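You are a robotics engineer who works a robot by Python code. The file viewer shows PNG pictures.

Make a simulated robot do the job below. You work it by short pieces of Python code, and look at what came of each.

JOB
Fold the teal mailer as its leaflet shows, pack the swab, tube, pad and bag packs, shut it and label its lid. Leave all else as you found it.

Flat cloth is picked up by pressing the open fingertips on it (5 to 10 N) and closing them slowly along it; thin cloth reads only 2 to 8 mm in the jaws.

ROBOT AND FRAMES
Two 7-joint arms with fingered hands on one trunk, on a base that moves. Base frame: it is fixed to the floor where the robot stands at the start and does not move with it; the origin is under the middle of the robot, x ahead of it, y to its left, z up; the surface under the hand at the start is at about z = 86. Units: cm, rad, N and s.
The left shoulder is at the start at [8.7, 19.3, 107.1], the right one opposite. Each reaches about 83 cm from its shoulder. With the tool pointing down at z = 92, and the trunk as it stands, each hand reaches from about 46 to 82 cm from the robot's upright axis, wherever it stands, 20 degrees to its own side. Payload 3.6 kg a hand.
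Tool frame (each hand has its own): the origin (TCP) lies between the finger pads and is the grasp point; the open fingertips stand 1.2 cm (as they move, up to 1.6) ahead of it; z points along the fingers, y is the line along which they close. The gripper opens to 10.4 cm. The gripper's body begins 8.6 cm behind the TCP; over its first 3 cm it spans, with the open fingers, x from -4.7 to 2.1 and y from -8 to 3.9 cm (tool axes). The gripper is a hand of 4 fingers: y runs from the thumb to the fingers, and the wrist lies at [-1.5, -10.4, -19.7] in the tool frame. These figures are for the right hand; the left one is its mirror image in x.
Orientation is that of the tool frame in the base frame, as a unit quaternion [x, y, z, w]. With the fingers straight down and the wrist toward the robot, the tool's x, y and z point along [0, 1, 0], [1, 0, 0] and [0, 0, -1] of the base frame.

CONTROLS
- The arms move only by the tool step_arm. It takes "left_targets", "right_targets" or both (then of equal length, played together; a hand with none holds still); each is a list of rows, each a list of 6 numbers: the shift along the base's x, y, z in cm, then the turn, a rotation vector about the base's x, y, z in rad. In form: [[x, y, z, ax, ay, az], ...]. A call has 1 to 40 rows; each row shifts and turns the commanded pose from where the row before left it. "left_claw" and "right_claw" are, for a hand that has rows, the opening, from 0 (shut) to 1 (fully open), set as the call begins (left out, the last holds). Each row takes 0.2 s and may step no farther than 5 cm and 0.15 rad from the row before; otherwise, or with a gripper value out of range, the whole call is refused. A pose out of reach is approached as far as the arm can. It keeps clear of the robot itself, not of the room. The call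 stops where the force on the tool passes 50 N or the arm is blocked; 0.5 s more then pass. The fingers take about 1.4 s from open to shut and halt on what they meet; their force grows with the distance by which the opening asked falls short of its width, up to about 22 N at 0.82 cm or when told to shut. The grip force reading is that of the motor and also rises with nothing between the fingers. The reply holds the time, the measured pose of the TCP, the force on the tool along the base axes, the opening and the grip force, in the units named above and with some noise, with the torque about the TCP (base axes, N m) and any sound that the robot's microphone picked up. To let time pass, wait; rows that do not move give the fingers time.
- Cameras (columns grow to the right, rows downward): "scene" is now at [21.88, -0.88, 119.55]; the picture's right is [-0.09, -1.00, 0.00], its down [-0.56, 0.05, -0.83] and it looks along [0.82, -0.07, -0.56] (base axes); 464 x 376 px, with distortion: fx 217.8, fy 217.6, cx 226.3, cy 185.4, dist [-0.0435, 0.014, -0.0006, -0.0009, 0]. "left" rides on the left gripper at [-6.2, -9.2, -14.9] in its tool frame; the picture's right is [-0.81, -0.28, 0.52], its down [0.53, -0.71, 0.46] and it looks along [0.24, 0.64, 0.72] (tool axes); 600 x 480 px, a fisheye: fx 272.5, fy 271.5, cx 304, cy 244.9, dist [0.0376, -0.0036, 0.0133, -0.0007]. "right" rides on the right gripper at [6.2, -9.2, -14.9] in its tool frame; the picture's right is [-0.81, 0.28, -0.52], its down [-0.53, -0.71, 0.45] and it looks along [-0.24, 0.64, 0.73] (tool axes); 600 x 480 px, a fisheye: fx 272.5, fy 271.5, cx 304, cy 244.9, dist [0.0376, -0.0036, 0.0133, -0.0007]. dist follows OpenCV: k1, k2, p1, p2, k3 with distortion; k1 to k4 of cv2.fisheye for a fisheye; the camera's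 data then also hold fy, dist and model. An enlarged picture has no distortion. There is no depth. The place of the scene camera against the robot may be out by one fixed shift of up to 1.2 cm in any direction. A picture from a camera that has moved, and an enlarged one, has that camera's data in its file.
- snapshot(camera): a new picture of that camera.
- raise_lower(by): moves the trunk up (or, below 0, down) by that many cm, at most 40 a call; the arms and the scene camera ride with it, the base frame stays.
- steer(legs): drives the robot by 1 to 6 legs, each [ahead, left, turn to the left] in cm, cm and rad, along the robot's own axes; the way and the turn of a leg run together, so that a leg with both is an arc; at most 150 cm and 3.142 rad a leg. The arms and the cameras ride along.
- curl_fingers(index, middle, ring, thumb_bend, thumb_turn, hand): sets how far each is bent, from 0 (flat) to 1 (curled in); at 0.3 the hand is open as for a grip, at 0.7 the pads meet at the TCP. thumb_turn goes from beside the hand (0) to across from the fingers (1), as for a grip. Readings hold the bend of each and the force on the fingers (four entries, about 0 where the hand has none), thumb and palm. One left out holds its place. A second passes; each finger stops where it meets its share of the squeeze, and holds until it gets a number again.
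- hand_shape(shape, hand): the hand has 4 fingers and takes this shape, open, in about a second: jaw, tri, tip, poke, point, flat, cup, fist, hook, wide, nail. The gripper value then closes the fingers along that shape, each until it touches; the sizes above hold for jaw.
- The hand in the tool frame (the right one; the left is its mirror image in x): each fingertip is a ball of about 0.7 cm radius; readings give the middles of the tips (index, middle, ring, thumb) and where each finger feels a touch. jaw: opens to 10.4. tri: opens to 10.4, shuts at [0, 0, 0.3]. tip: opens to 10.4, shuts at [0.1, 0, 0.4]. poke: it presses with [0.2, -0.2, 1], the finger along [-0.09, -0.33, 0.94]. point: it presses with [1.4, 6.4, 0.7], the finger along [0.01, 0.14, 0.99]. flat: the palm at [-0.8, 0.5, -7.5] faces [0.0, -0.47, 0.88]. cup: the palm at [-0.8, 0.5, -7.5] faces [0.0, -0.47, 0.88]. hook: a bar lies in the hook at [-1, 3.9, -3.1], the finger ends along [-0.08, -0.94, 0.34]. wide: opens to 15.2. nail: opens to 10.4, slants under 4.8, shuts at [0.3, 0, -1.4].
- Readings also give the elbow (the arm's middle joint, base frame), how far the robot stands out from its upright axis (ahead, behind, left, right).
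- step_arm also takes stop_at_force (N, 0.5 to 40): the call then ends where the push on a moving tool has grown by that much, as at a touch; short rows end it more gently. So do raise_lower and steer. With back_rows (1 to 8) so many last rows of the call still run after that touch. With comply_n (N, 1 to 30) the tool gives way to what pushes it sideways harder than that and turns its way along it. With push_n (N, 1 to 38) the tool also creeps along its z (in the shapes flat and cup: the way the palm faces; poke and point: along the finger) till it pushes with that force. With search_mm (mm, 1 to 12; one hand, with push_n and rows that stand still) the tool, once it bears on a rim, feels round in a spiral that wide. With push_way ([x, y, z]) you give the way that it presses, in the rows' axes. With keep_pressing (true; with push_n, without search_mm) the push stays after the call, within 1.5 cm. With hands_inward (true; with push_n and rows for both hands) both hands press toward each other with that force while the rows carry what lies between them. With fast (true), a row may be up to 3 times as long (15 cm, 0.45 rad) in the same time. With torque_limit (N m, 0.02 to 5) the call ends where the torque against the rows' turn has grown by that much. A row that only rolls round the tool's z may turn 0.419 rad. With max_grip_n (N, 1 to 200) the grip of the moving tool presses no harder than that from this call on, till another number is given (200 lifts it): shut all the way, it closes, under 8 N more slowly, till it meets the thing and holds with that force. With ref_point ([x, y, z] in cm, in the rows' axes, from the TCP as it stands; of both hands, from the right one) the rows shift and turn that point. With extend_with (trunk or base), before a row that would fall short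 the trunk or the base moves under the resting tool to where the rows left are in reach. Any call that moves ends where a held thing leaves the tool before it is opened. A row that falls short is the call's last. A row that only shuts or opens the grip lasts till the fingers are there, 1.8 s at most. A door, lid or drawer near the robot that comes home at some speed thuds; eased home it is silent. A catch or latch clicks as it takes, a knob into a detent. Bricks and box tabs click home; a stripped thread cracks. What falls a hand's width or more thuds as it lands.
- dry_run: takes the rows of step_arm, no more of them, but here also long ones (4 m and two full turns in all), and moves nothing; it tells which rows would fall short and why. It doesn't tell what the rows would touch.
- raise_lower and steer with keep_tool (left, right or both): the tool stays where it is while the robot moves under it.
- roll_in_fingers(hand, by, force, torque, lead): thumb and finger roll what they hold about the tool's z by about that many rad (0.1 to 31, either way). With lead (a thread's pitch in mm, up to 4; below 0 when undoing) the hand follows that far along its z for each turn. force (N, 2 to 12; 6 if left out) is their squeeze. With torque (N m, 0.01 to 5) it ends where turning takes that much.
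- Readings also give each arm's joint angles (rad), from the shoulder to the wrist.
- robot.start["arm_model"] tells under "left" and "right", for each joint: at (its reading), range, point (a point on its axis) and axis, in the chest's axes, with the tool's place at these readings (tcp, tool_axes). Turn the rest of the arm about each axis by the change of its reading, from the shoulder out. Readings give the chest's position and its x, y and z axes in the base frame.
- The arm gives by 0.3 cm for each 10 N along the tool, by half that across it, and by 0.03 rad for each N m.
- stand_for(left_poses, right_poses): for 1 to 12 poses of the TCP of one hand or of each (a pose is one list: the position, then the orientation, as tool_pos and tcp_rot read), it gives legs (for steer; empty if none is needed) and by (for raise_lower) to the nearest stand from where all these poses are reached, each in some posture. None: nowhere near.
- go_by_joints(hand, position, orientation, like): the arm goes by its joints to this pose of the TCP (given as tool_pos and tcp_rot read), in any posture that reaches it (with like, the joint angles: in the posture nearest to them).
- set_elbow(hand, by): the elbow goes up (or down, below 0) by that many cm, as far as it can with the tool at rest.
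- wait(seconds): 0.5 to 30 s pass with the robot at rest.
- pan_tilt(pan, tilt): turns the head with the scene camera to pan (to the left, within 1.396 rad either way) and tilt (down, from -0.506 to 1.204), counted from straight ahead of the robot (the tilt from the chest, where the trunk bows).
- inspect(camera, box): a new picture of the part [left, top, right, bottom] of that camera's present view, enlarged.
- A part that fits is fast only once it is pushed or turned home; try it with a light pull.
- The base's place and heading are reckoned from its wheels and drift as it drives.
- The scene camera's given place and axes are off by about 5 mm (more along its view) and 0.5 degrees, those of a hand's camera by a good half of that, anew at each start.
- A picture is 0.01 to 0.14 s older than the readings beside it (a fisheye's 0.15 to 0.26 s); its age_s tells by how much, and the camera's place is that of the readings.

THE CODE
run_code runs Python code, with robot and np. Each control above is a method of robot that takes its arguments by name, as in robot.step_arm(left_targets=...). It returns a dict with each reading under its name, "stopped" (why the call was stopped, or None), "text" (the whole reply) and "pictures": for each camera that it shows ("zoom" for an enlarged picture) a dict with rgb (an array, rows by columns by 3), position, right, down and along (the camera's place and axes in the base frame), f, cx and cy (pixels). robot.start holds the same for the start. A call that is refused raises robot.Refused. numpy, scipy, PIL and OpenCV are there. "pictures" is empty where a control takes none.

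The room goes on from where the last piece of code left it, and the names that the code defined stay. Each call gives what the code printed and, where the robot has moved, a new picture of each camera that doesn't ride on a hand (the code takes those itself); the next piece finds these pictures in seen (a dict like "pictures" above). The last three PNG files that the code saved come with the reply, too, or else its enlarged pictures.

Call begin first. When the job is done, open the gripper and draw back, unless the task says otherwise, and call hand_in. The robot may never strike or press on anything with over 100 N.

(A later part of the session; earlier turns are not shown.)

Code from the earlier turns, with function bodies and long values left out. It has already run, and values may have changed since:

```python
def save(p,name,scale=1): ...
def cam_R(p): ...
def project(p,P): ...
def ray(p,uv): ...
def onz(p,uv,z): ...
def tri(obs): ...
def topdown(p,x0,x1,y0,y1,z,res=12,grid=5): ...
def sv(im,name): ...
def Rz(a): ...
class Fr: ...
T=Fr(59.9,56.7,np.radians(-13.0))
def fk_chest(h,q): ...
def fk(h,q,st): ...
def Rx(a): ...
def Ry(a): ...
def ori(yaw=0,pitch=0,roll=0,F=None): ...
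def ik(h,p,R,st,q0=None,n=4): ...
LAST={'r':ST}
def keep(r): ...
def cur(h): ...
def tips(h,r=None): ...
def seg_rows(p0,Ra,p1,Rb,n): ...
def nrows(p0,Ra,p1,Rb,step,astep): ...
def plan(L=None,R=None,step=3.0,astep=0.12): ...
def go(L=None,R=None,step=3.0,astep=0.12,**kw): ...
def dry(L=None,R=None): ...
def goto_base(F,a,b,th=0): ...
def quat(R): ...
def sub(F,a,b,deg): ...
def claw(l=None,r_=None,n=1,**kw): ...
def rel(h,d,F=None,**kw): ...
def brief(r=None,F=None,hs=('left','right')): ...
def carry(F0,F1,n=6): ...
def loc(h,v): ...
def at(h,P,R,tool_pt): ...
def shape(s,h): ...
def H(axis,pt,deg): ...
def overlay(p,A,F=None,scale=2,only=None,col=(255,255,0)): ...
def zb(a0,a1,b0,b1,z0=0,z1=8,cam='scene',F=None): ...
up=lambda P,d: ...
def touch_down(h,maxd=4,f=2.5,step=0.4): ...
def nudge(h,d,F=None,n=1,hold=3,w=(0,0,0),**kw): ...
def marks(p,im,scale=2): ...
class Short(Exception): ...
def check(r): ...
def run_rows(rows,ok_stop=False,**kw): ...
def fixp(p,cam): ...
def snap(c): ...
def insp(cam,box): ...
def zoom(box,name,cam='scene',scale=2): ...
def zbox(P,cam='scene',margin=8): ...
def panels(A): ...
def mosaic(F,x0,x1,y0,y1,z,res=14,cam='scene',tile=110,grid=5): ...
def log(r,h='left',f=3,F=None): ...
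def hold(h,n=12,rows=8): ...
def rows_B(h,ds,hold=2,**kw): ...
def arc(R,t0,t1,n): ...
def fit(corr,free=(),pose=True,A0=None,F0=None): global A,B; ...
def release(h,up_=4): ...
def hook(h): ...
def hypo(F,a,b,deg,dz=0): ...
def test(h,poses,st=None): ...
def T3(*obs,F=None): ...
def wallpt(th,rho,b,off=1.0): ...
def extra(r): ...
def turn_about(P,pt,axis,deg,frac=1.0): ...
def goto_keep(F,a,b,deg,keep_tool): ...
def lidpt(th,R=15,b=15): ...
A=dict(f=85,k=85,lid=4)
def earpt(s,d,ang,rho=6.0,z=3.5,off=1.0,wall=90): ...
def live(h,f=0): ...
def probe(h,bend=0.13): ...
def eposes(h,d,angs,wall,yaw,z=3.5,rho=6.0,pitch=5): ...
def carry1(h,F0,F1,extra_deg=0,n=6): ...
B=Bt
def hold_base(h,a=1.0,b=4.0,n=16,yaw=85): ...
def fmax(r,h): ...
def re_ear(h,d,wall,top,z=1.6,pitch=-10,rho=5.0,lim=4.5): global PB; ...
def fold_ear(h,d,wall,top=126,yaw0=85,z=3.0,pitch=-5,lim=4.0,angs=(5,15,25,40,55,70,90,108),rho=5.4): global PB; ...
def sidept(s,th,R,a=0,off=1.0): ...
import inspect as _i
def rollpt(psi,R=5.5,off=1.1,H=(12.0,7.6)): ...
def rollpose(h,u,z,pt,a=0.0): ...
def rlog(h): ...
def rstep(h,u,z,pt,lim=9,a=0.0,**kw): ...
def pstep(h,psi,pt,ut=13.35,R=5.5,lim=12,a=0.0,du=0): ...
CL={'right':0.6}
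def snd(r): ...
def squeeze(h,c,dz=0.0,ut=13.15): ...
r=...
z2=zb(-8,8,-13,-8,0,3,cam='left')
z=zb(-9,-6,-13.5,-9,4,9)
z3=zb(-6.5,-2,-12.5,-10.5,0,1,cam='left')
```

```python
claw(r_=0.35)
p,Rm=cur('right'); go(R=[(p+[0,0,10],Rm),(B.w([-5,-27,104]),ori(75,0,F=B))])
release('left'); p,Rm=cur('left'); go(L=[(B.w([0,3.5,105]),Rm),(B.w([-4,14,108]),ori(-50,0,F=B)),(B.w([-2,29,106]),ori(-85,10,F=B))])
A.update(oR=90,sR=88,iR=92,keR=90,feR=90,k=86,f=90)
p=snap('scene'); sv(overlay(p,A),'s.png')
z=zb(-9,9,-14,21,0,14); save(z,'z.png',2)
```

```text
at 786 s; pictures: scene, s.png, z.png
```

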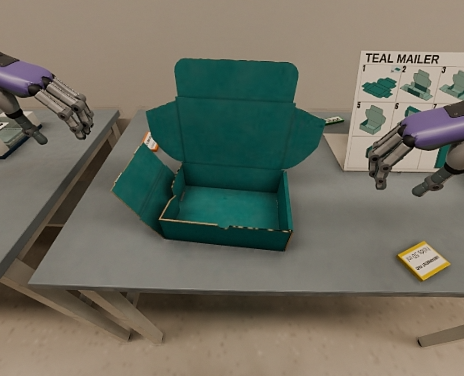

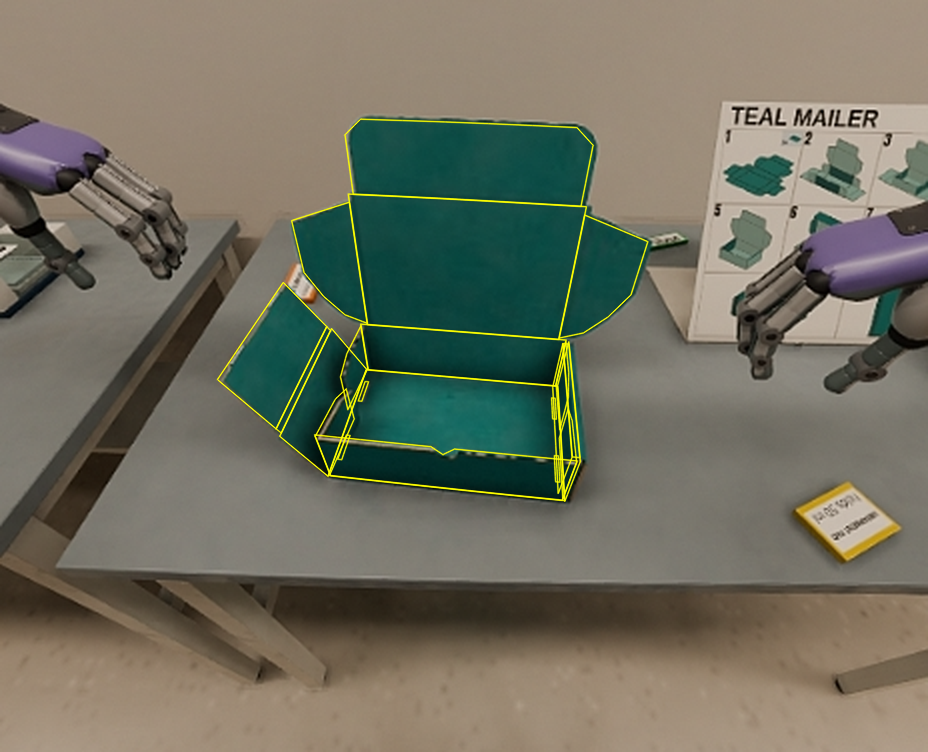

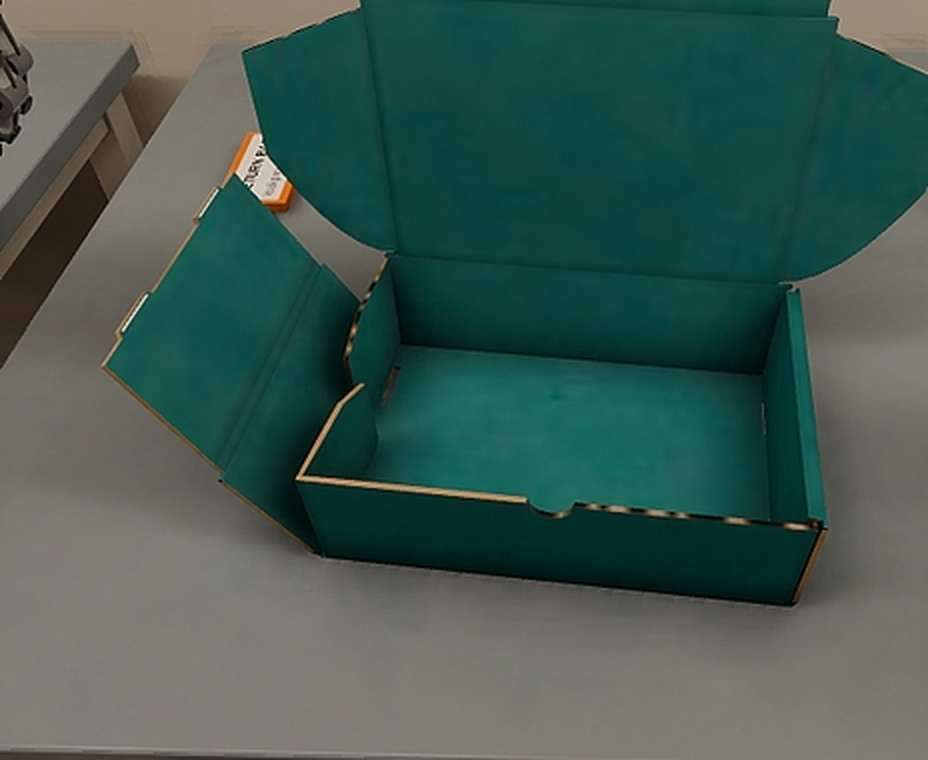

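```python
B=sub(B,0,-0.15,0); A.update(k=85)
claw(l=0.6,r_=0.65); CL['left']=0.6
Hp=(B.w([0.3,-3.5,89.3]),ori(25,0,F=B))
test('right',[up(Hp,12),Hp])
go(R=[(B.w([-4,-10,106]),ori(35,0,F=B)),up(Hp,12),Hp]); touch_down('right'); hold('right',16)
print(B.l(tips('right')))
test('left',[rollpose('left',u,z,pt) for u,z,pt in [(25,9.5,20),(20,10,20),(10,13,20),(7,5,0),(10,3,-8)]])
go(L=[rollpose('left',25,9.5,20)])
for u,z in [(21.5,9.6),(19.5,10.7),(17.5,11.8),(15.7,12.5),(14.2,12.9),(13.0,13.0)]:
    rstep('left',u,z,20)
pr=snap('right'); sv(overlay(pr,{**A,'oL':90},scale=1.5,only=['base','f','k','oL','sL','iL']),'r.png')
z=zb(-9,9,4,20,0,16); save(z,'z.png',1.5)
```

```text
right [  0.3  -3.5 101.3] ok 0.39 [ 2.15  0.69 -1.51  2.12  1.1  -1.36  1.17]
right [ 0.3 -3.5 89.3] ok 0.41 [ 1.81  0.69 -1.53  2.1   0.74 -1.28  1.18]
hold right [0.5, 6.7, 0.0, 0.1, 11.3, 0.0] [-1.4, -1.6, 18.6]
[[ 4.   -0.94 86.97]
 [ 4.55 -2.55 86.95]
 [ 5.32 -3.93 87.42]
 [-3.39 -5.06 87.01]]
left [-1.1  28.83 94.81] ok 0.32 [ 1.54  0.92 -0.85  1.1   2.17 -1.69 -1.53]
left [-1.1  23.83 95.31] ok 0.41 [ 1.47  0.9  -0.78  1.28  2.13 -1.59 -1.38]
left [-1.1  13.83 98.31] ok 0.56 [ 1.47  0.81 -0.76  1.54  2.04 -1.44 -1.1 ]
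left [-1.1  10.92 91.68] ok 0.64 [ 1.59  0.74 -1.06  1.64  1.74 -1.36 -0.91]
left [-1.1  13.82 90.22] ok 0.64 [ 1.67  0.78 -1.19  1.64  1.7  -1.37 -0.91]
mid [ 0.13 21.31  9.51] th [-0.97 28.68  6.96] F [-0.19 -0.06 -0.2 ] ff [0.0, 0.0, 0.1, 0.0, 0.0, 0.0] hold [-1.2, -1.2, 15.4] 
mid [ 0.14 19.57 10.62] th [-0.96 26.95  8.07] F [-0.57 -0.19 -0.2 ] ff [0.0, 0.1, 0.0, 0.1, 0.1, 0.1] hold [-1.0, -0.9, 14.6] 
mid [-0.31 17.55 11.79] th [-1.32 24.8   9.2 ] F [-0.19  0.89  0.8 ] ff [0.0, 0.2, 0.0, 0.1, 0.0, 0.0] hold [0.3, 0.0, 16.4] 
mid [ 0.08 15.6  12.48] th [-0.97 22.88  9.97] F [-0.09 -0.03 -0.4 ] ff [0.0, 0.3, 0.0, 0.1, 0.1, 0.1] hold [-0.5, -1.9, 14.7] 
   touch [None, [1.07, 5.86, -0.68], None, None]
mid [ 0.04 14.28 12.97] th [-1.02 21.53 10.4 ] F [ 0.16  0.16 -0.2 ] ff [0.0, 0.5, 0.0, 0.0, 0.0, 0.0] hold [-1.1, -0.3, 15.3] 
   touch [None, [1.13, 5.76, -0.62], None, None]
mid [-0.16 12.73 12.95] th [-1.16 19.99 10.36] F [-0.57  1.08  0.6 ] ff [0.0, 0.5, 0.0, 0.2, 0.0, 0.1] hold [-0.6, -0.4, 14.5] 
   touch [None, [1.15, 5.65, -0.53], None, None]
at 803 s; pictures: scene, r.png, z.png
```

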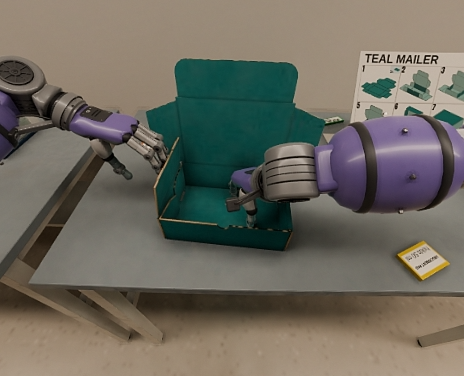

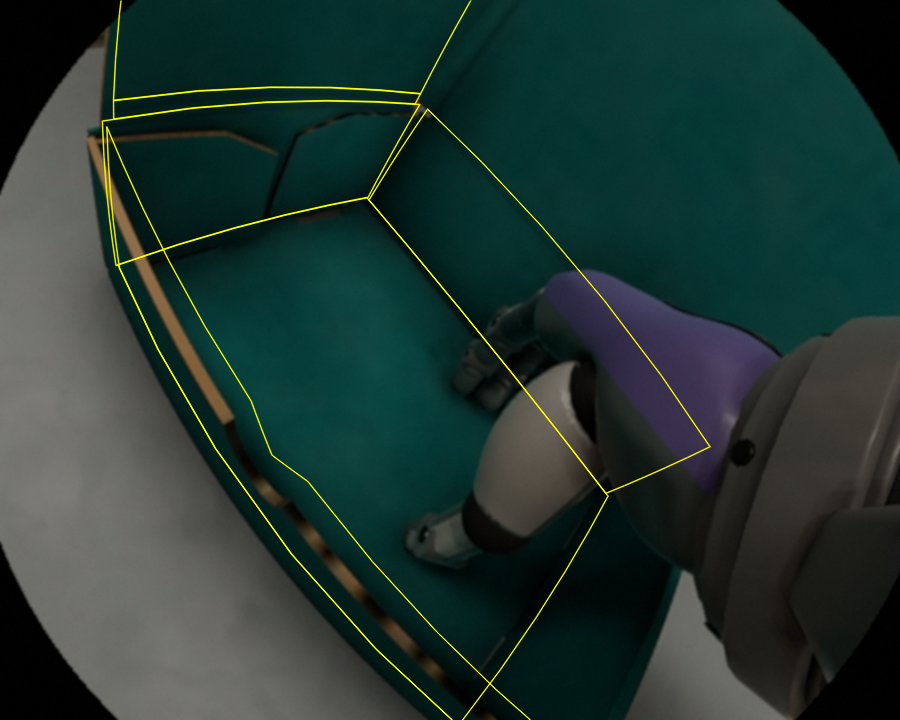

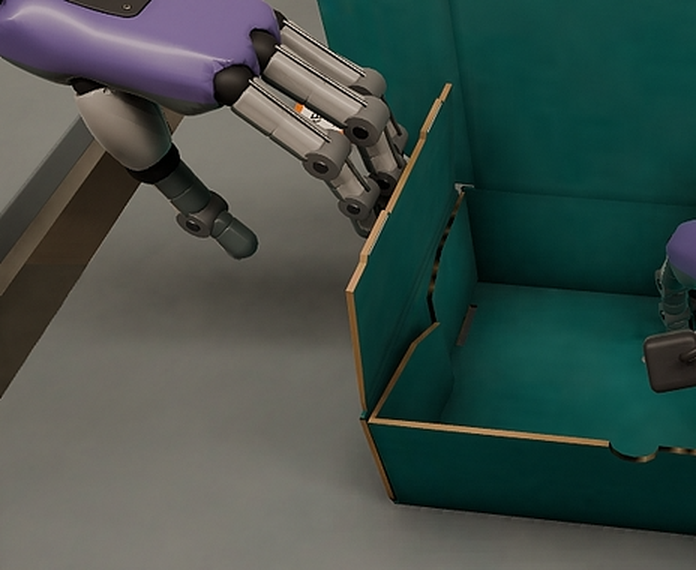

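```python
for psi in [15,30,45,60,75]:
    u,z=rollpt(psi); rstep('left',u,z,20)
for psi,pt in [(90,15),(105,8),(120,0),(135,-5)]:
    r=pstep('left',psi,pt)
r=pstep('left',148,-8,ut=13.3,R=5.5)
pr=snap('right'); sv(overlay(pr,{**A,'oL':90,'sL':80,'iL':70},scale=1.5,only=['base','f','k','oL','sL','iL']),'r.png')
z=zb(-9,9,4,20,0,16); save(z,'z.png',1.5)
```

```text
mid [ 0.02 11.9  13.23] th [-1.05 19.18 10.72] F [-0.13  0.06 -0.6 ] ff [0.0, 1.0, 0.1, 0.1, 0.0, 0.0] hold [-0.2, -0.6, 15.7] 
   touch [None, [1.12, 5.72, -0.41], None, None]
mid [-0.01 10.33 12.89] th [-1.1  17.54 10.35] F [-0.95  1.27  0.6 ] ff [0.9, 0.8, 0.0, 0.0, 0.0, 0.0] hold [0.5, -0.8, 15.5] 
   touch [[-1.02, 3.98, 1.21], [0.73, 4.51, 0.66], None, None]
mid [ 0.05  8.9  12.33] th [-1.03 16.18  9.68] F [0.29 1.99 0.5 ] ff [2.2, 0.3, 0.0, 0.0, 0.0, 0.0] hold [-0.5, -1.2, 15.4] 
   touch [[-1.0, 4.11, 1.23], None, None, None]
mid [ 0.09  7.78 11.2 ] th [-0.99 14.98  8.6 ] F [-0.16  1.42  1.  ] ff [1.7, 0.0, 0.0, 0.0, 0.1, 0.0] hold [-1.2, -0.7, 14.5] 
   touch [[-0.97, 4.21, 1.22], None, None, None]
mid [ 0.06  7.08 10.28] th [-1.08 14.14  7.61] F [0.47 0.47 1.7 ] ff [0.0, 2.1, 0.0, 0.1, 0.1, 0.0] hold [-0.7, -0.7, 15.2] 
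   touch [None, [0.74, 3.68, 1.17], None, None]
90 c 0.54 want 6.5 8.7
mid [-0.06  6.49  8.66] th [-1.1  13.5   6.89] F [-0.25  0.92  1.96] ff [0.0, 1.7, 0.0, 0.0, 0.0, 0.1] hold [0.2, -0.9, 14.5] 
   touch [None, [0.9, 3.46, 1.19], None, None]
105 c 0.54 want 6.4 7.24
mid [0.09 6.44 7.04] th [-1.01 13.67  6.14] F [-0.45 -0.03  1.45] ff [0.1, 1.7, 0.0, 0.0, 0.1, 0.1] hold [-0.1, -1.0, 14.9] 
   touch [None, [1.04, 3.62, 1.14], None, None]
120 c 0.50 want 6.69 5.8
mid [0.05 6.61 5.8 ] th [-1.02 13.46  5.79] F [-0.32  0.04  1.5 ] ff [0.0, 1.4, 0.0, 0.1, 0.0, 0.1] hold [0.9, -1.0, 14.9] 
   touch [None, [0.8, 3.24, 1.3], None, None]
135 c 0.44 want 7.33 4.49
mid [0.01 7.42 4.41] th [-1.07 13.26  4.95] F [0.23 0.63 3.32] ff [0.8, 0.2, 1.2, 0.0, 0.0, 0.0] hold [-0.7, -0.1, 14.8] 
   touch [[-0.61, 2.42, 0.84], None, [3.11, 2.33, 0.76], None]
148 c 0.36 want 8.15 3.52
mid [0.02 8.39 3.43] th [-1.12 13.02  4.3 ] F [-0.12 -1.09  2.42] ff [2.1, 0.6, 0.0, 0.0, 1.6, 0.0] hold [0.1, 0.2, 15.3] 
   touch [[-0.6, 2.01, 0.71], [1.31, 2.16, 0.93], None, [0.03, -1.4, 0.13]]
at 815 s; pictures: scene, r.png, z.png
```

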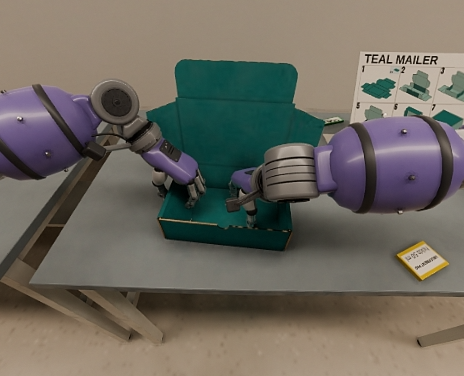

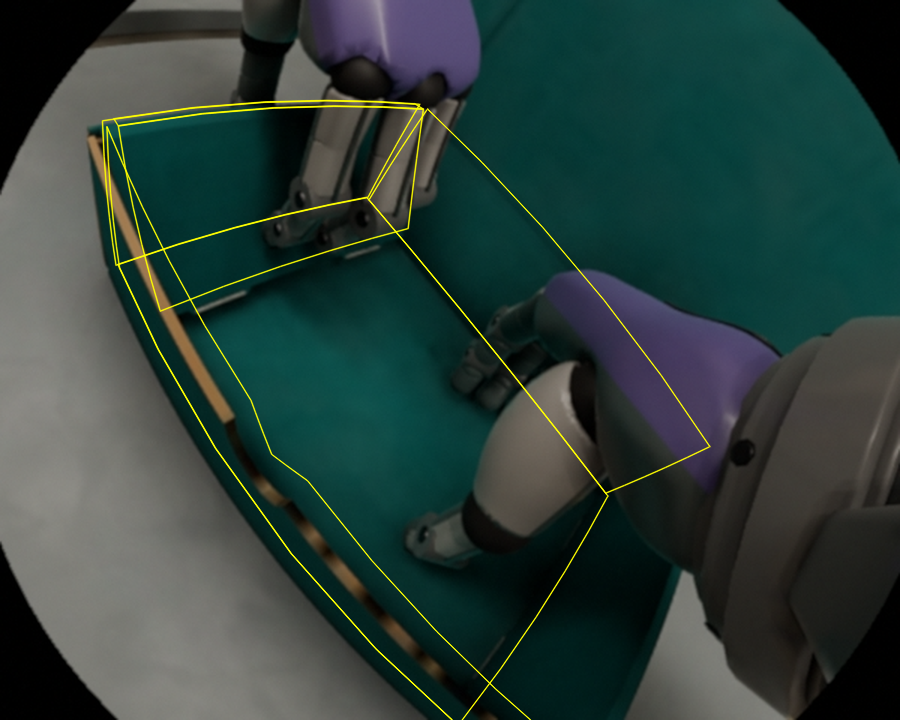

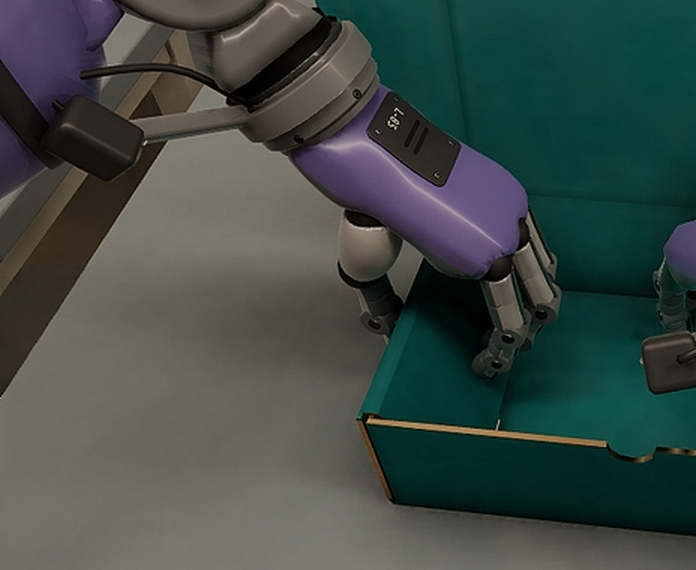

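```python
r=pstep('left',158,-8,ut=13.15,R=5.7)
r=nudge('left',[0,0,0],hold=1,max_grip_n=200)
for c,dz in [(0.22,0.0),(0.17,0.2),(0.12,0.25),(0.06,0.2)]:
    r=squeeze('left',c,dz,ut=13.05)
    if r['left_width']<0.9: break
z2=zb(-8,8,8,13,0,3,cam='right'); save(z2,'z2.png',1.5)
z=zb(-9,-6,9,13.5,4,9); save(z,'z.png',1.5)
```

```text
158 c 0.28 want 8.84 2.73
mid [-0.05  8.98  2.84] th [-1.15 12.79  3.48] F [-0.88  2.02  3.67] ff [1.9, 0.2, 0.0, 0.1, 2.8, 0.0] hold [-1.2, -0.6, 15.4] 
   touch [[-0.64, 1.5, 0.59], None, None, [-0.02, -1.2, 0.14]]
0.22 None 2.48 []
mid [0.08 9.35 2.62] th [-1.   13.03  3.39] F [1.06 1.3  1.  ] ff [2.0, 1.0, 0.4, 0.0, 3.4, 0.0] hold [-0.2, 0.0, 16.2] 
   touch [[-0.57, 1.52, 0.6], [1.16, 1.5, 0.55], [2.65, 1.34, 0.25], [0.02, -1.06, 0.18]]
0.17 None 2.27 []
mid [-0.1   9.62  2.89] th [-1.14 13.05  3.44] F [ 0.47 -2.83  0.19] ff [6.9, 3.8, 1.4, 0.1, 9.9, 0.0] hold [-0.3, -0.2, 15.8] 
   touch [[-0.61, 1.44, 0.57], [1.3, 1.58, 0.78], [2.8, 1.27, 0.17], [-0.1, -1.03, 0.05]]
0.12 None 1.66 []
mid [ 0.01 10.29  3.13] th [-1.09 12.98  3.63] F [ 0.13 -1.53 -0.43] ff [7.0, 3.1, 1.0, 0.0, 10.6, 0.1] hold [-1.4, -1.3, 17.0] 
   touch [[-0.65, 1.19, 0.49], [1.06, 1.19, 0.59], [2.89, 0.98, 0.18], [-0.05, -0.61, 0.12]]
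0.06 None 1.02 []
mid [-0.1  10.78  3.41] th [-1.   12.85  3.81] F [ 0.82 -1.37 -0.65] ff [6.3, 2.8, 0.6, 0.0, 8.3, 0.1] hold [-1.7, 0.0, 15.8] 
   touch [[-0.57, 0.84, 0.39], [1.0, 0.72, 0.43], [2.84, 0.69, 0.07], [0.01, -0.22, 0.06]]
at 824 s; pictures: scene, z2.png, z.png
```

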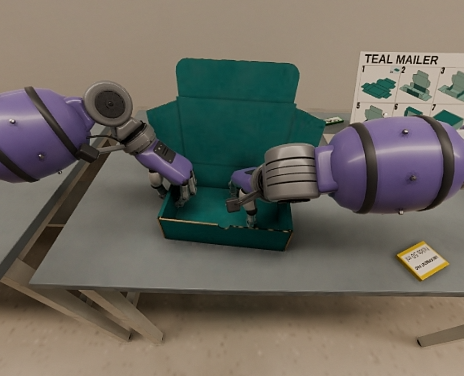

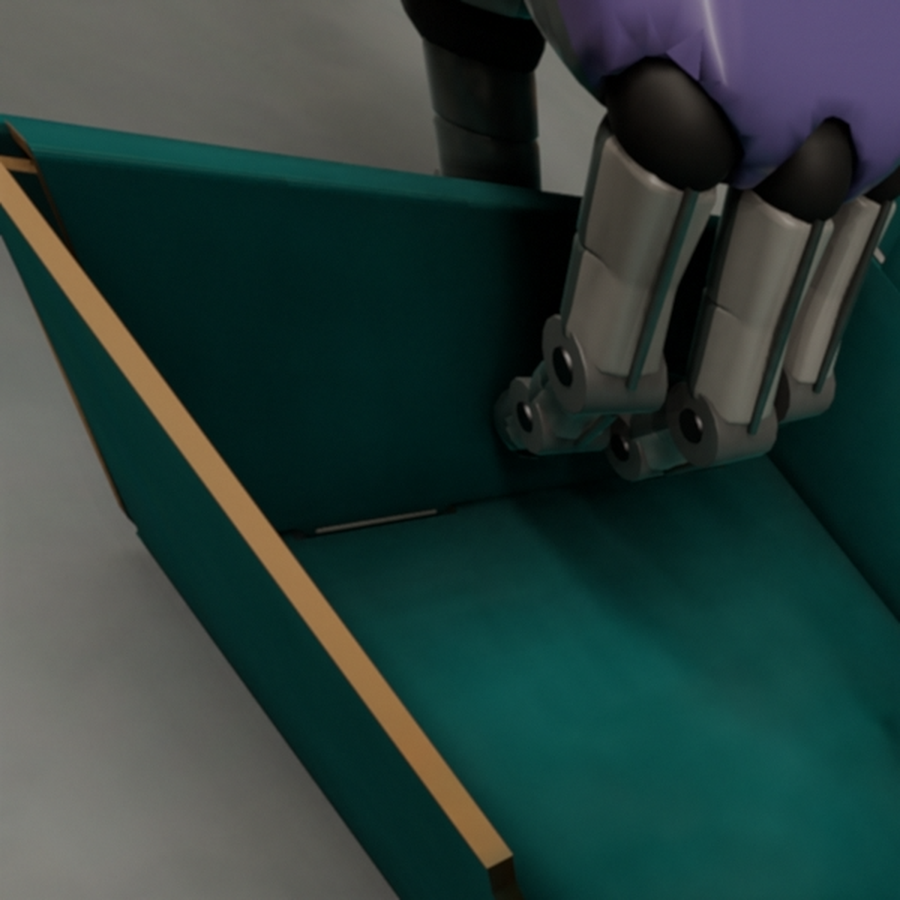

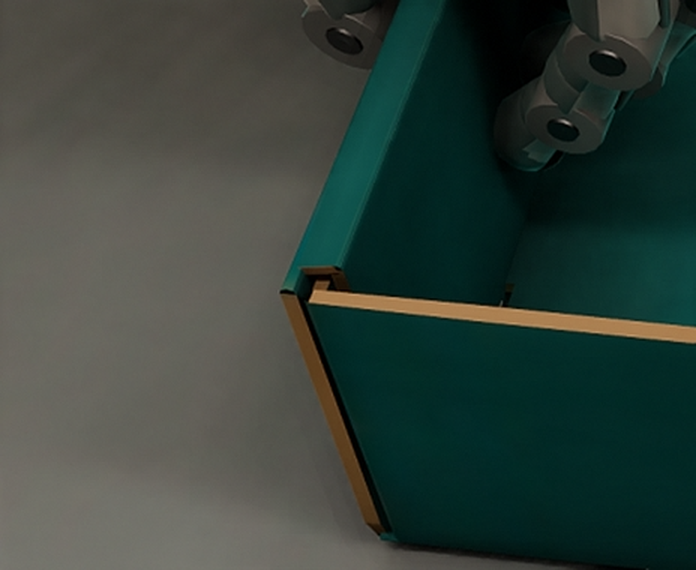

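```python
r=nudge('left',[0,0,0.0],F=B,n=1,hold=3,left_claw=0.0); rlog('left'); print(r['left_width'],snd(r))
for i in range(6):
    r=nudge('left',[0,0,-0.2],F=B,n=1,hold=3); print(r['left_mean force'],r['left_width'],snd(r))
    if r['left_mean force'][2]>4: break
for c in [0.10,0.14,0.2]:
    r=nudge('left',[0,0,0.0],F=B,n=1,hold=4,left_claw=c); CL['left']=c; rlog('left'); print(r['left_width'],snd(r))
z2=zb(-8,8,8,13,0,3,cam='right'); save(z2,'z2.png',1.5)
z=zb(-9,-6,9,13.5,4,9); save(z,'z.png',1.5)
```

```text
mid [ 0.1  10.81  3.4 ] th [-1.21 12.77  3.79] F [ 1.36 -1.79 -0.48] ff [11.3, 5.2, 1.3, 0.1, 15.9, 0.0] hold [-1.4, -0.5, 14.8] 
   touch [[-0.72, 0.75, 0.38], [1.11, 0.73, 0.42], [2.64, 0.58, -0.01], [-0.15, -0.31, 0.16]]
0.78 []
[0.5, -0.95, -0.05] 0.81 []
[-0.18, -0.9, 0.18] 0.81 []
[0.15, -0.08, 1.49] 0.82 []
[-1.35, 0.03, 8.89] 0.82 []
mid [-0.13 10.76  3.07] th [-1.24 13.07  3.53] F [-0.11 -0.37  1.09] ff [0.8, 0.5, 0.8, 0.0, 1.5, 0.1] hold [-1.2, -0.6, 14.5] 
   touch [[-0.68, 0.59, 0.48], [1.06, 0.57, 0.41], [2.69, 0.59, -0.04], [-0.07, -0.35, 0.04]]
1.15 ['heard: click, click']
mid [-0.12 10.81  3.03] th [-1.36 12.99  3.58] F [-0.16  0.37  0.08] ff [1.7, 0.1, 1.1, 0.1, 2.9, 0.1] hold [-1.1, 0.4, 15.1] 
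   touch [[-0.54, 0.69, 0.43], None, [2.8, 0.55, 0.14], [-0.09, -0.31, 0.09]]
1.49 []
mid [-0.06 10.41  2.85] th [-1.16 13.9   3.37] F [ 0.03  0.21 -0.12] ff [0.0, 0.1, 0.0, 0.0, 0.0, 0.0] hold [-0.8, -0.9, 15.6] 
2.12 []
at 835 s; pictures: scene, z2.png, z.png
```

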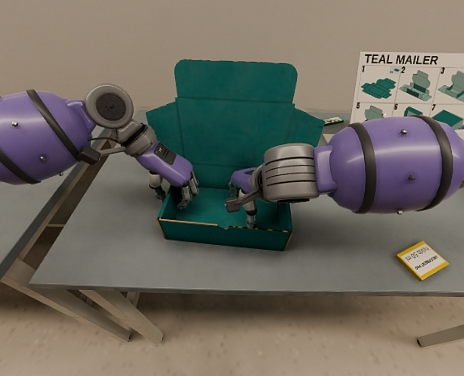

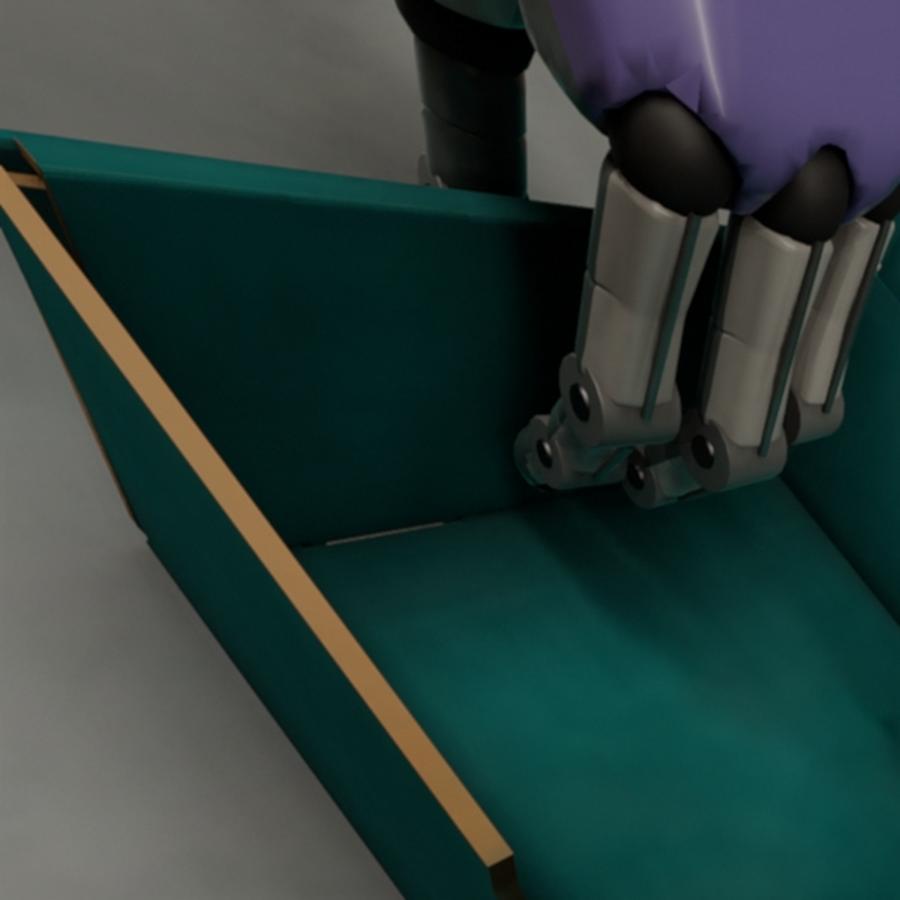

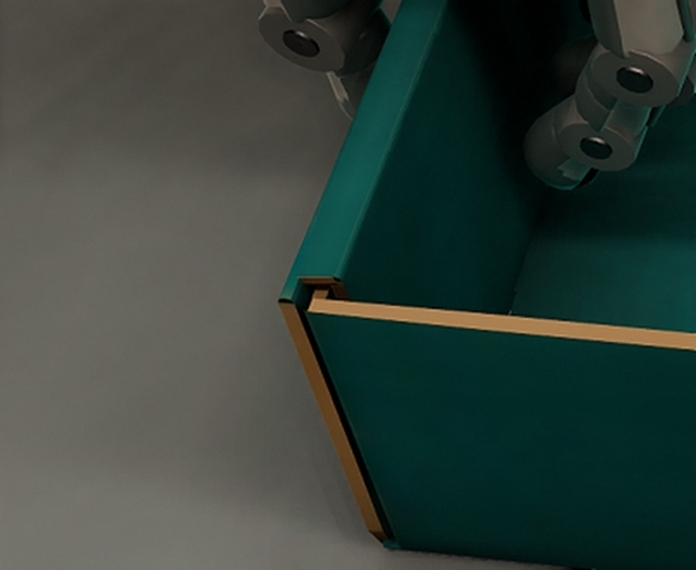

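```python
claw(l=0.35)
p,Rm=cur('left'); go(L=[(p+[0,0,10],Rm),(B.w([-5,27,106]),ori(-70,0,F=B))])
release('right'); p,Rm=cur('right'); go(R=[(B.w([0,-3.5,105]),Rm),(B.w([-6,-14,108]),ori(50,0,F=B)),(B.w([-10,-30,106]),ori(70,0,F=B))])
A.update(oL=90,sL=88,iL=92,keL=90,feL=90,k=85,f=88)
p=snap('scene'); sv(overlay(p,A),'s.png')
z=zb(-9,9,-14,14,0,10); save(z,'z.png',2); ZP=z
```

```text
at 844 s; pictures: scene, s.png, z.png
```

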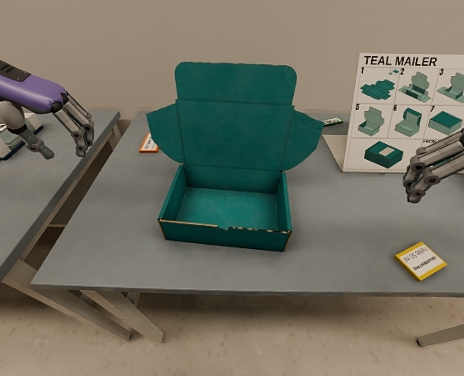

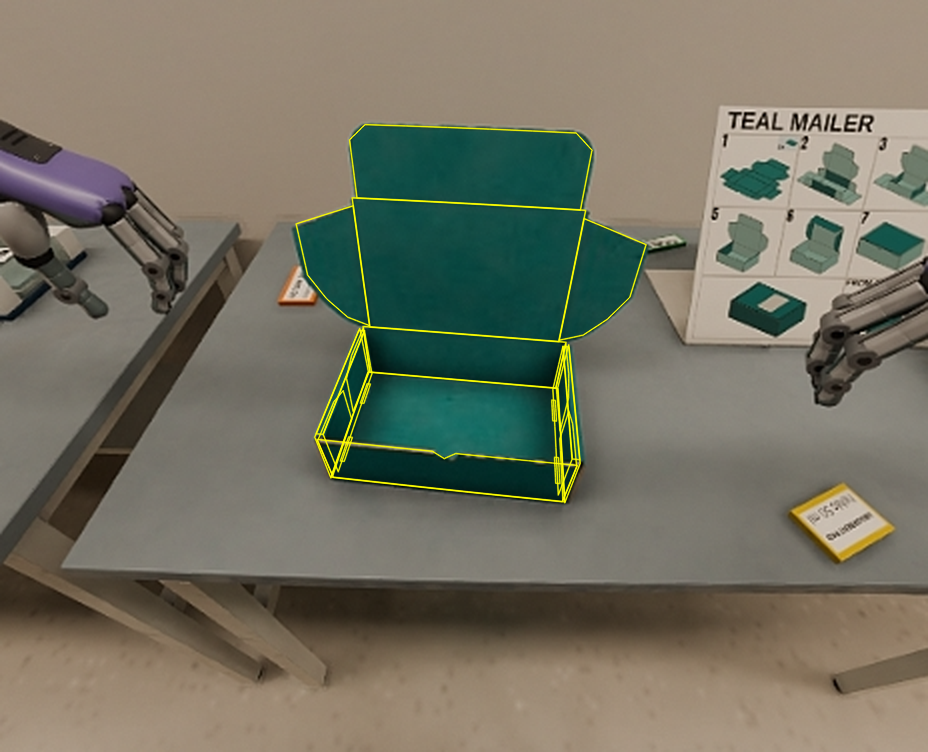

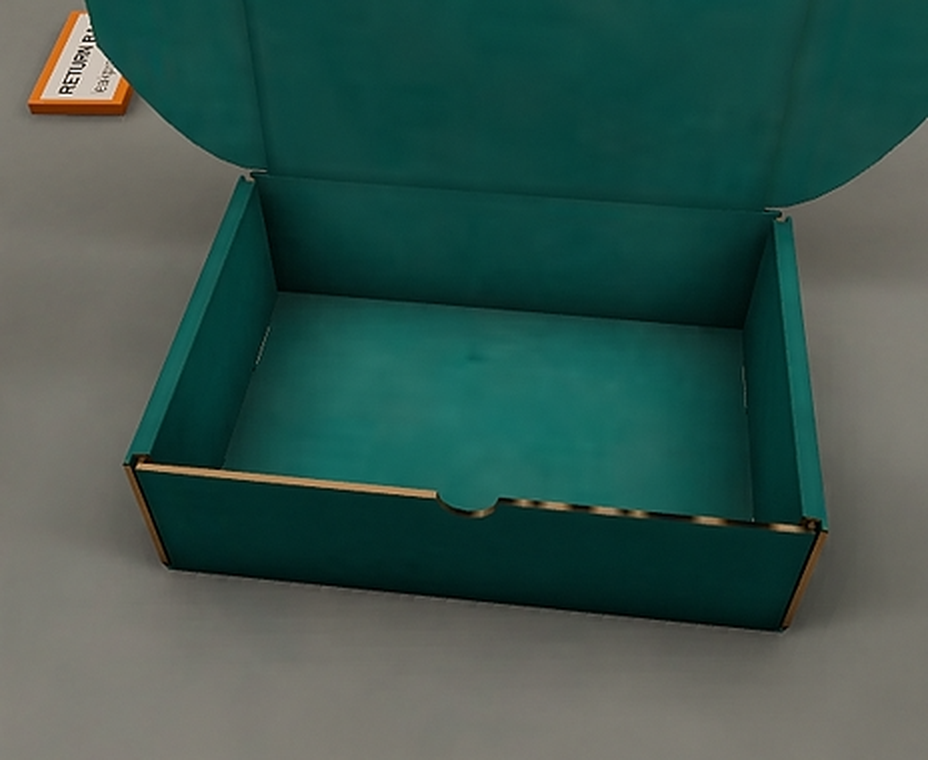

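```python
print(LAST['r']['stands out'], T.l([*LAST['r']['robot x, y, heading'][:2],0]), LAST['r']['trunk travel left (down, up)'])
go(R=[(B.w([-22,-42,100]),ori(70,0,F=B))])
keep(robot.pan_tilt(pan=-0.65,tilt=0.6))
p=snap('scene'); save(p,'s.png',2)
```

```text
[52.4, 26.0, 54.2, 57.0] [-32.76 -37.85   0.  ] [-40.3, 13.3]
at 848 s; pictures: scene, s.png
```

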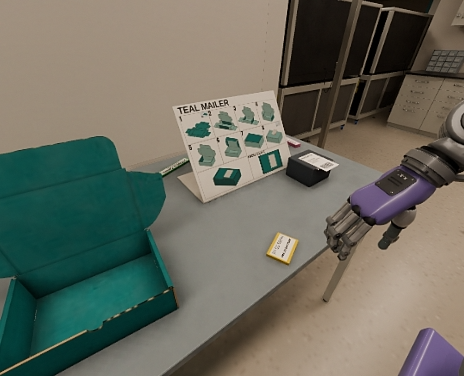

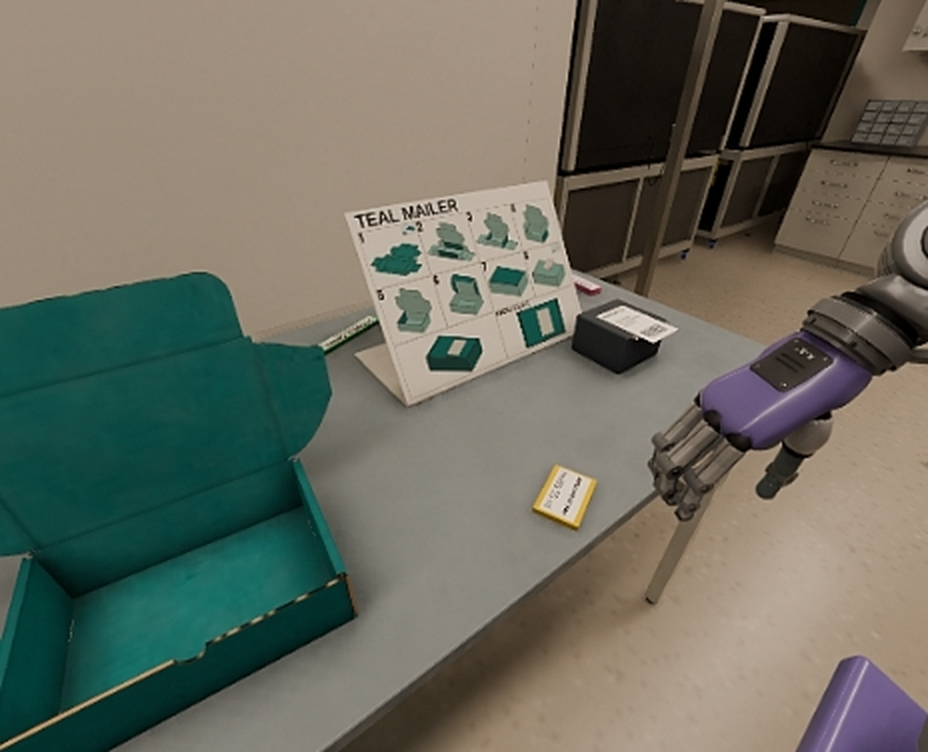

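```python
def RF():
    x,y,hd=LAST['r']['robot x, y, heading']; return Fr(x,y,hd)
R_=RF(); print(R_.l(cur('left')[0]),R_.l(cur('right')[0]),R_.l(LAST['r']['left_elbow']),R_.l(LAST['r']['right_elbow']))
PL=(R_.w([36,30,104]),ori(-60,0,F=R_)); PR=(R_.w([36,-30,104]),ori(60,0,F=R_))
test('left',[PL]); test('right',[PR])
go(L=[PL],R=[PR])
goto_base(T,-33,-62,0)
keep(robot.pan_tilt(pan=0,tilt=0.55))
p=snap('scene'); sv(overlay(p,A),'s.png')
im,raw=mosaic(T,25,72,-95,-45,87.0,res=16); sv(im,'m.png')
print(LAST['r']['stands out'])
```

```text
[ 47.22  26.79 105.53] [ 22.55 -39.85  99.85] [ 20.98  46.76 114.88] [ -8.56 -46.72 112.42]
left [-16.47  29.03 104.  ] ok 0.34 [ 1.68  1.72 -0.98  2.17  2.1  -1.18 -0.62]
right [ -9.68 -30.58 104.  ] ok 0.33 [ 2.01  1.7  -1.27  2.18  2.06 -1.22 -0.58]
base at [-32.65 -62.33] 0.16574538906956024 None
[42.4, 26.0, 57.1, 56.9]
at 854 s; pictures: scene, s.png, m.png
```

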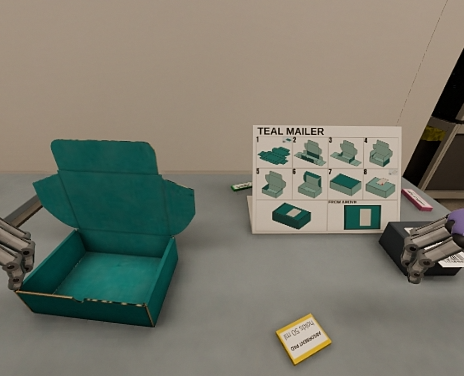

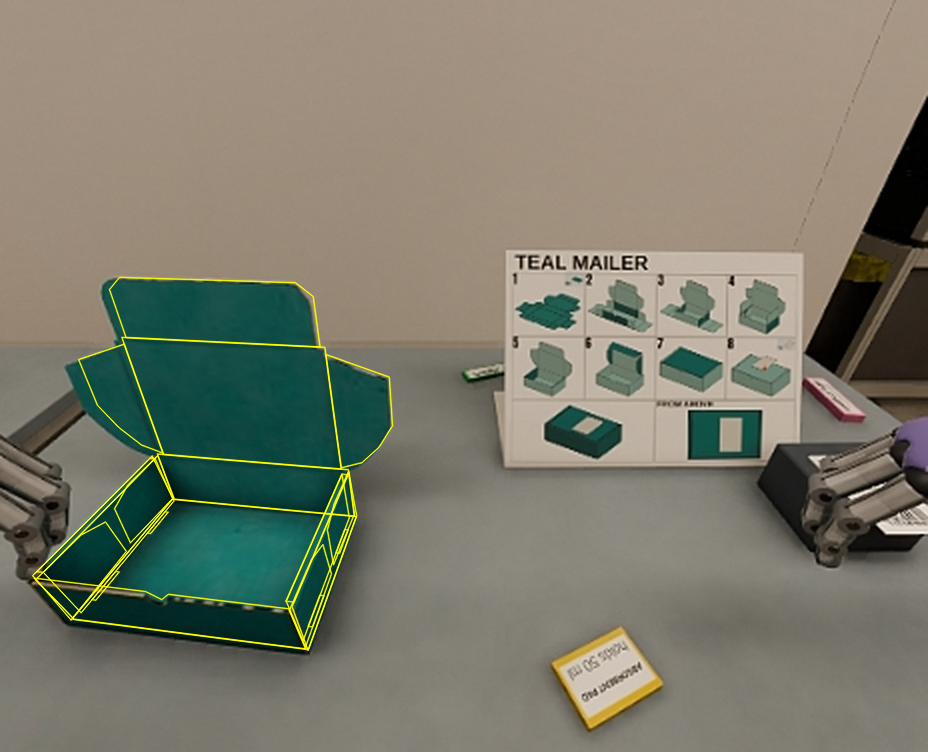

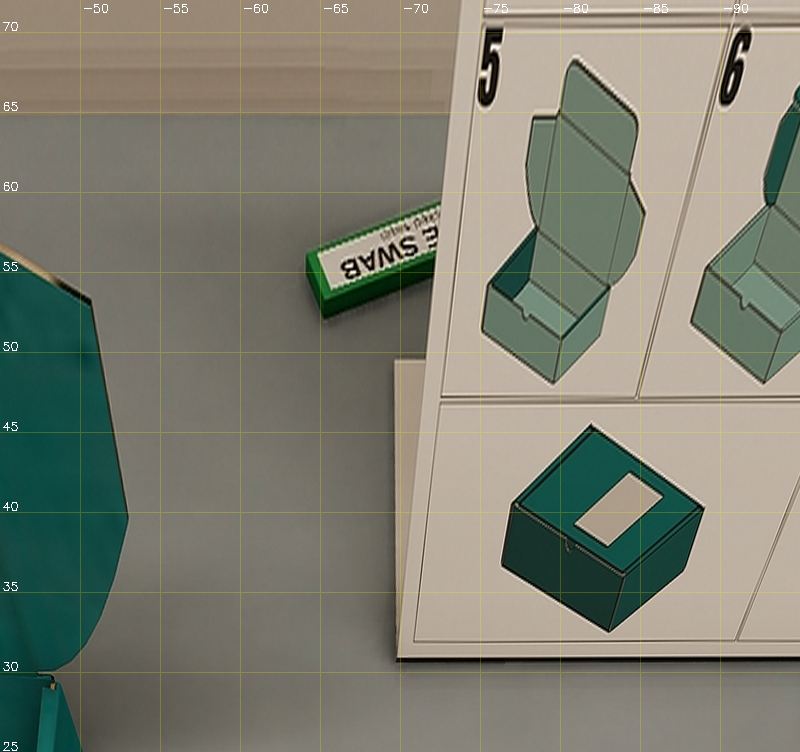

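```python
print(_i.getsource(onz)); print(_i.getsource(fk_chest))
def ray(p,uv,s=1):
    uv=(np.array(uv,float)+.5)/s-.5
    X=onz(p,uv,p['position'][2]-10); o=np.array(p['position']); d=X-o; return T.l(o),(d/np.linalg.norm(d))@T.R
z=insp('scene',[235,115,415,245]); save(z,'z.png',2); LEAF=z
for nm,uv in [('bl',(503,467)),('br',(800,467))]:
    print(nm,T.l(onz(p,(np.array(uv)+.5)/2-.5,86.0)))
o,d=ray(p,(506,250),2); print('cam',o); print('tl',o+d*(-69.7-o[1])/d[1])
o,d=ray(p,(803,253),2); 
for b in(-106,-107,-108): print('tr',o+d*(b-o[1])/d[1])
print(T.l(LAST['r']['chest position']), LAST['r']['chest axes'])
```

```text
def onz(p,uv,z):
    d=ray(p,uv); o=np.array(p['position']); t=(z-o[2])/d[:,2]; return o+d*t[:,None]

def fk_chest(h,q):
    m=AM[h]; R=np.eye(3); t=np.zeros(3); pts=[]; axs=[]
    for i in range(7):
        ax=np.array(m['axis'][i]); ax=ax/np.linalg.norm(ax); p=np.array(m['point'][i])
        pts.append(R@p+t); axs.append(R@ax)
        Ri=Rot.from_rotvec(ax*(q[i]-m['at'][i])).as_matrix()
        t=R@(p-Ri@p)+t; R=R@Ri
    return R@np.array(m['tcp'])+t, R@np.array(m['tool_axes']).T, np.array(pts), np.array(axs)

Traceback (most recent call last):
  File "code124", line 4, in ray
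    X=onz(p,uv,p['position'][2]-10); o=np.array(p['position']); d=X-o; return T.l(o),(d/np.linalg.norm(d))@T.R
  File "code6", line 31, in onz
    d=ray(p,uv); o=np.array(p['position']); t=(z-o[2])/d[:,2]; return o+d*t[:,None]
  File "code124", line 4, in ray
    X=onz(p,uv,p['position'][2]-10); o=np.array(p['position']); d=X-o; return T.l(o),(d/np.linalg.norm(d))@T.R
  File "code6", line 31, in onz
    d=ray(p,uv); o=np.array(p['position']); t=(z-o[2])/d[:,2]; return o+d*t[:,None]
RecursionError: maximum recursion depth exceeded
at 854 s; pictures: z.png
```

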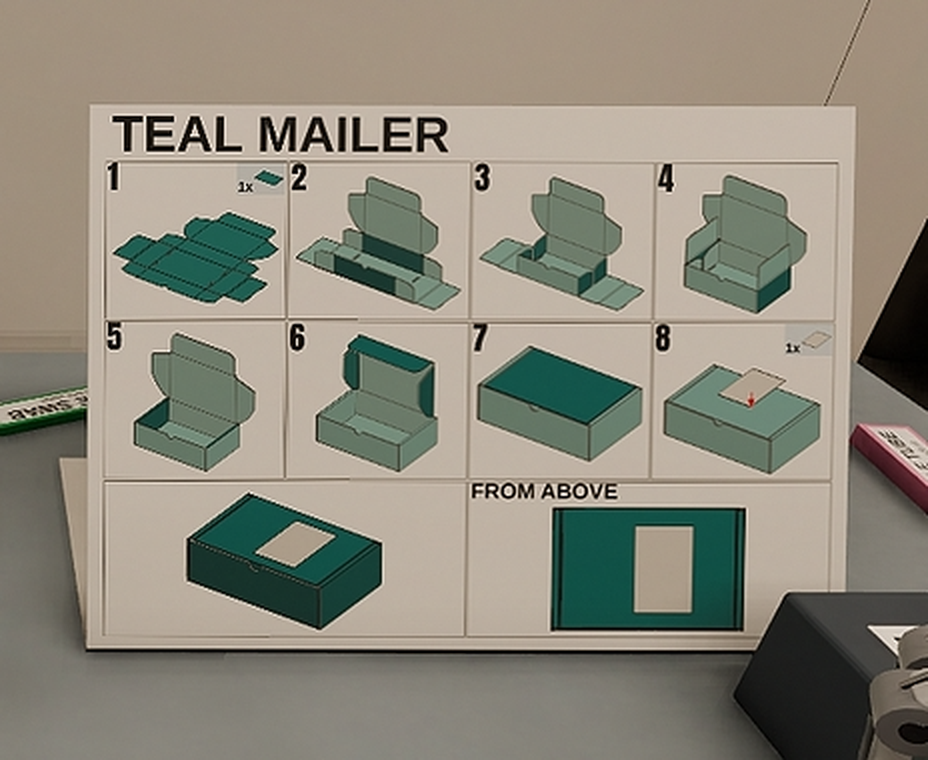

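```python
import linecache
src=''.join(linecache.getlines('code6')); i=src.index('def ray'); j=src.index('def ',i+5); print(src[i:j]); exec(src[i:j])
def rayT(p,uv,s=1):
    d=ray(p,(np.array(uv,float)+.5)/s-.5)[0]; return T.l(p['position']),(d/np.linalg.norm(d))@T.R
z=LEAF
for nm,uv in [('bl',(86,652))]:
    print(nm,T.l(onz(z,(np.array(uv)+.5)/2-.5,86.0)))
print('br',T.l(onz(p,(np.array((800,467))+.5)/2-.5,86.0)),'base rear',T.l(onz(z,(np.array((60,458))+.5)/2-.5,86.3)))
o,d=rayT(z,(90,104),2); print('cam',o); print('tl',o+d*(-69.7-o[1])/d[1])
o,d=rayT(z,(855,107),2); 
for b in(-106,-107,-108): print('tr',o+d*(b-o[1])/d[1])
print(T.l(LAST['r']['chest position']), LAST['r']['chest axes'])
```

```text
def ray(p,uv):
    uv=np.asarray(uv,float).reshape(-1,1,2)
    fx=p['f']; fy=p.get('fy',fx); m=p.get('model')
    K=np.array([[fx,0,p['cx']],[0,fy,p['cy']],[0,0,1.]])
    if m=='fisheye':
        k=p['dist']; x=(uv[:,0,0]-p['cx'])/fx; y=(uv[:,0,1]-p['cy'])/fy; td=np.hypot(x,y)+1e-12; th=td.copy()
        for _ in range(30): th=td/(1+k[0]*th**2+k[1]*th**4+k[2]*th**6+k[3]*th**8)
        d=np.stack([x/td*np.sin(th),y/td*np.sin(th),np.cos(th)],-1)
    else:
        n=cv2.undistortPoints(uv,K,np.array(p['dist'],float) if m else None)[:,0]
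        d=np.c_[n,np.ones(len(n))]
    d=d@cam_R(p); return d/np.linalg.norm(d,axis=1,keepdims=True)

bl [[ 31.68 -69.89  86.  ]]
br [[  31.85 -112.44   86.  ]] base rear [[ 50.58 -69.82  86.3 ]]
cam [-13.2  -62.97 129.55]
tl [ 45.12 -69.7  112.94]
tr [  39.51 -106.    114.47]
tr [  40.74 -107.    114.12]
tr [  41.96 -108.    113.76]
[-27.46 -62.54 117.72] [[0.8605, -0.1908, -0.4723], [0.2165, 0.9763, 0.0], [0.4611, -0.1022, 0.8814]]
at 854 s; pictures: none, as the robot has not moved
```

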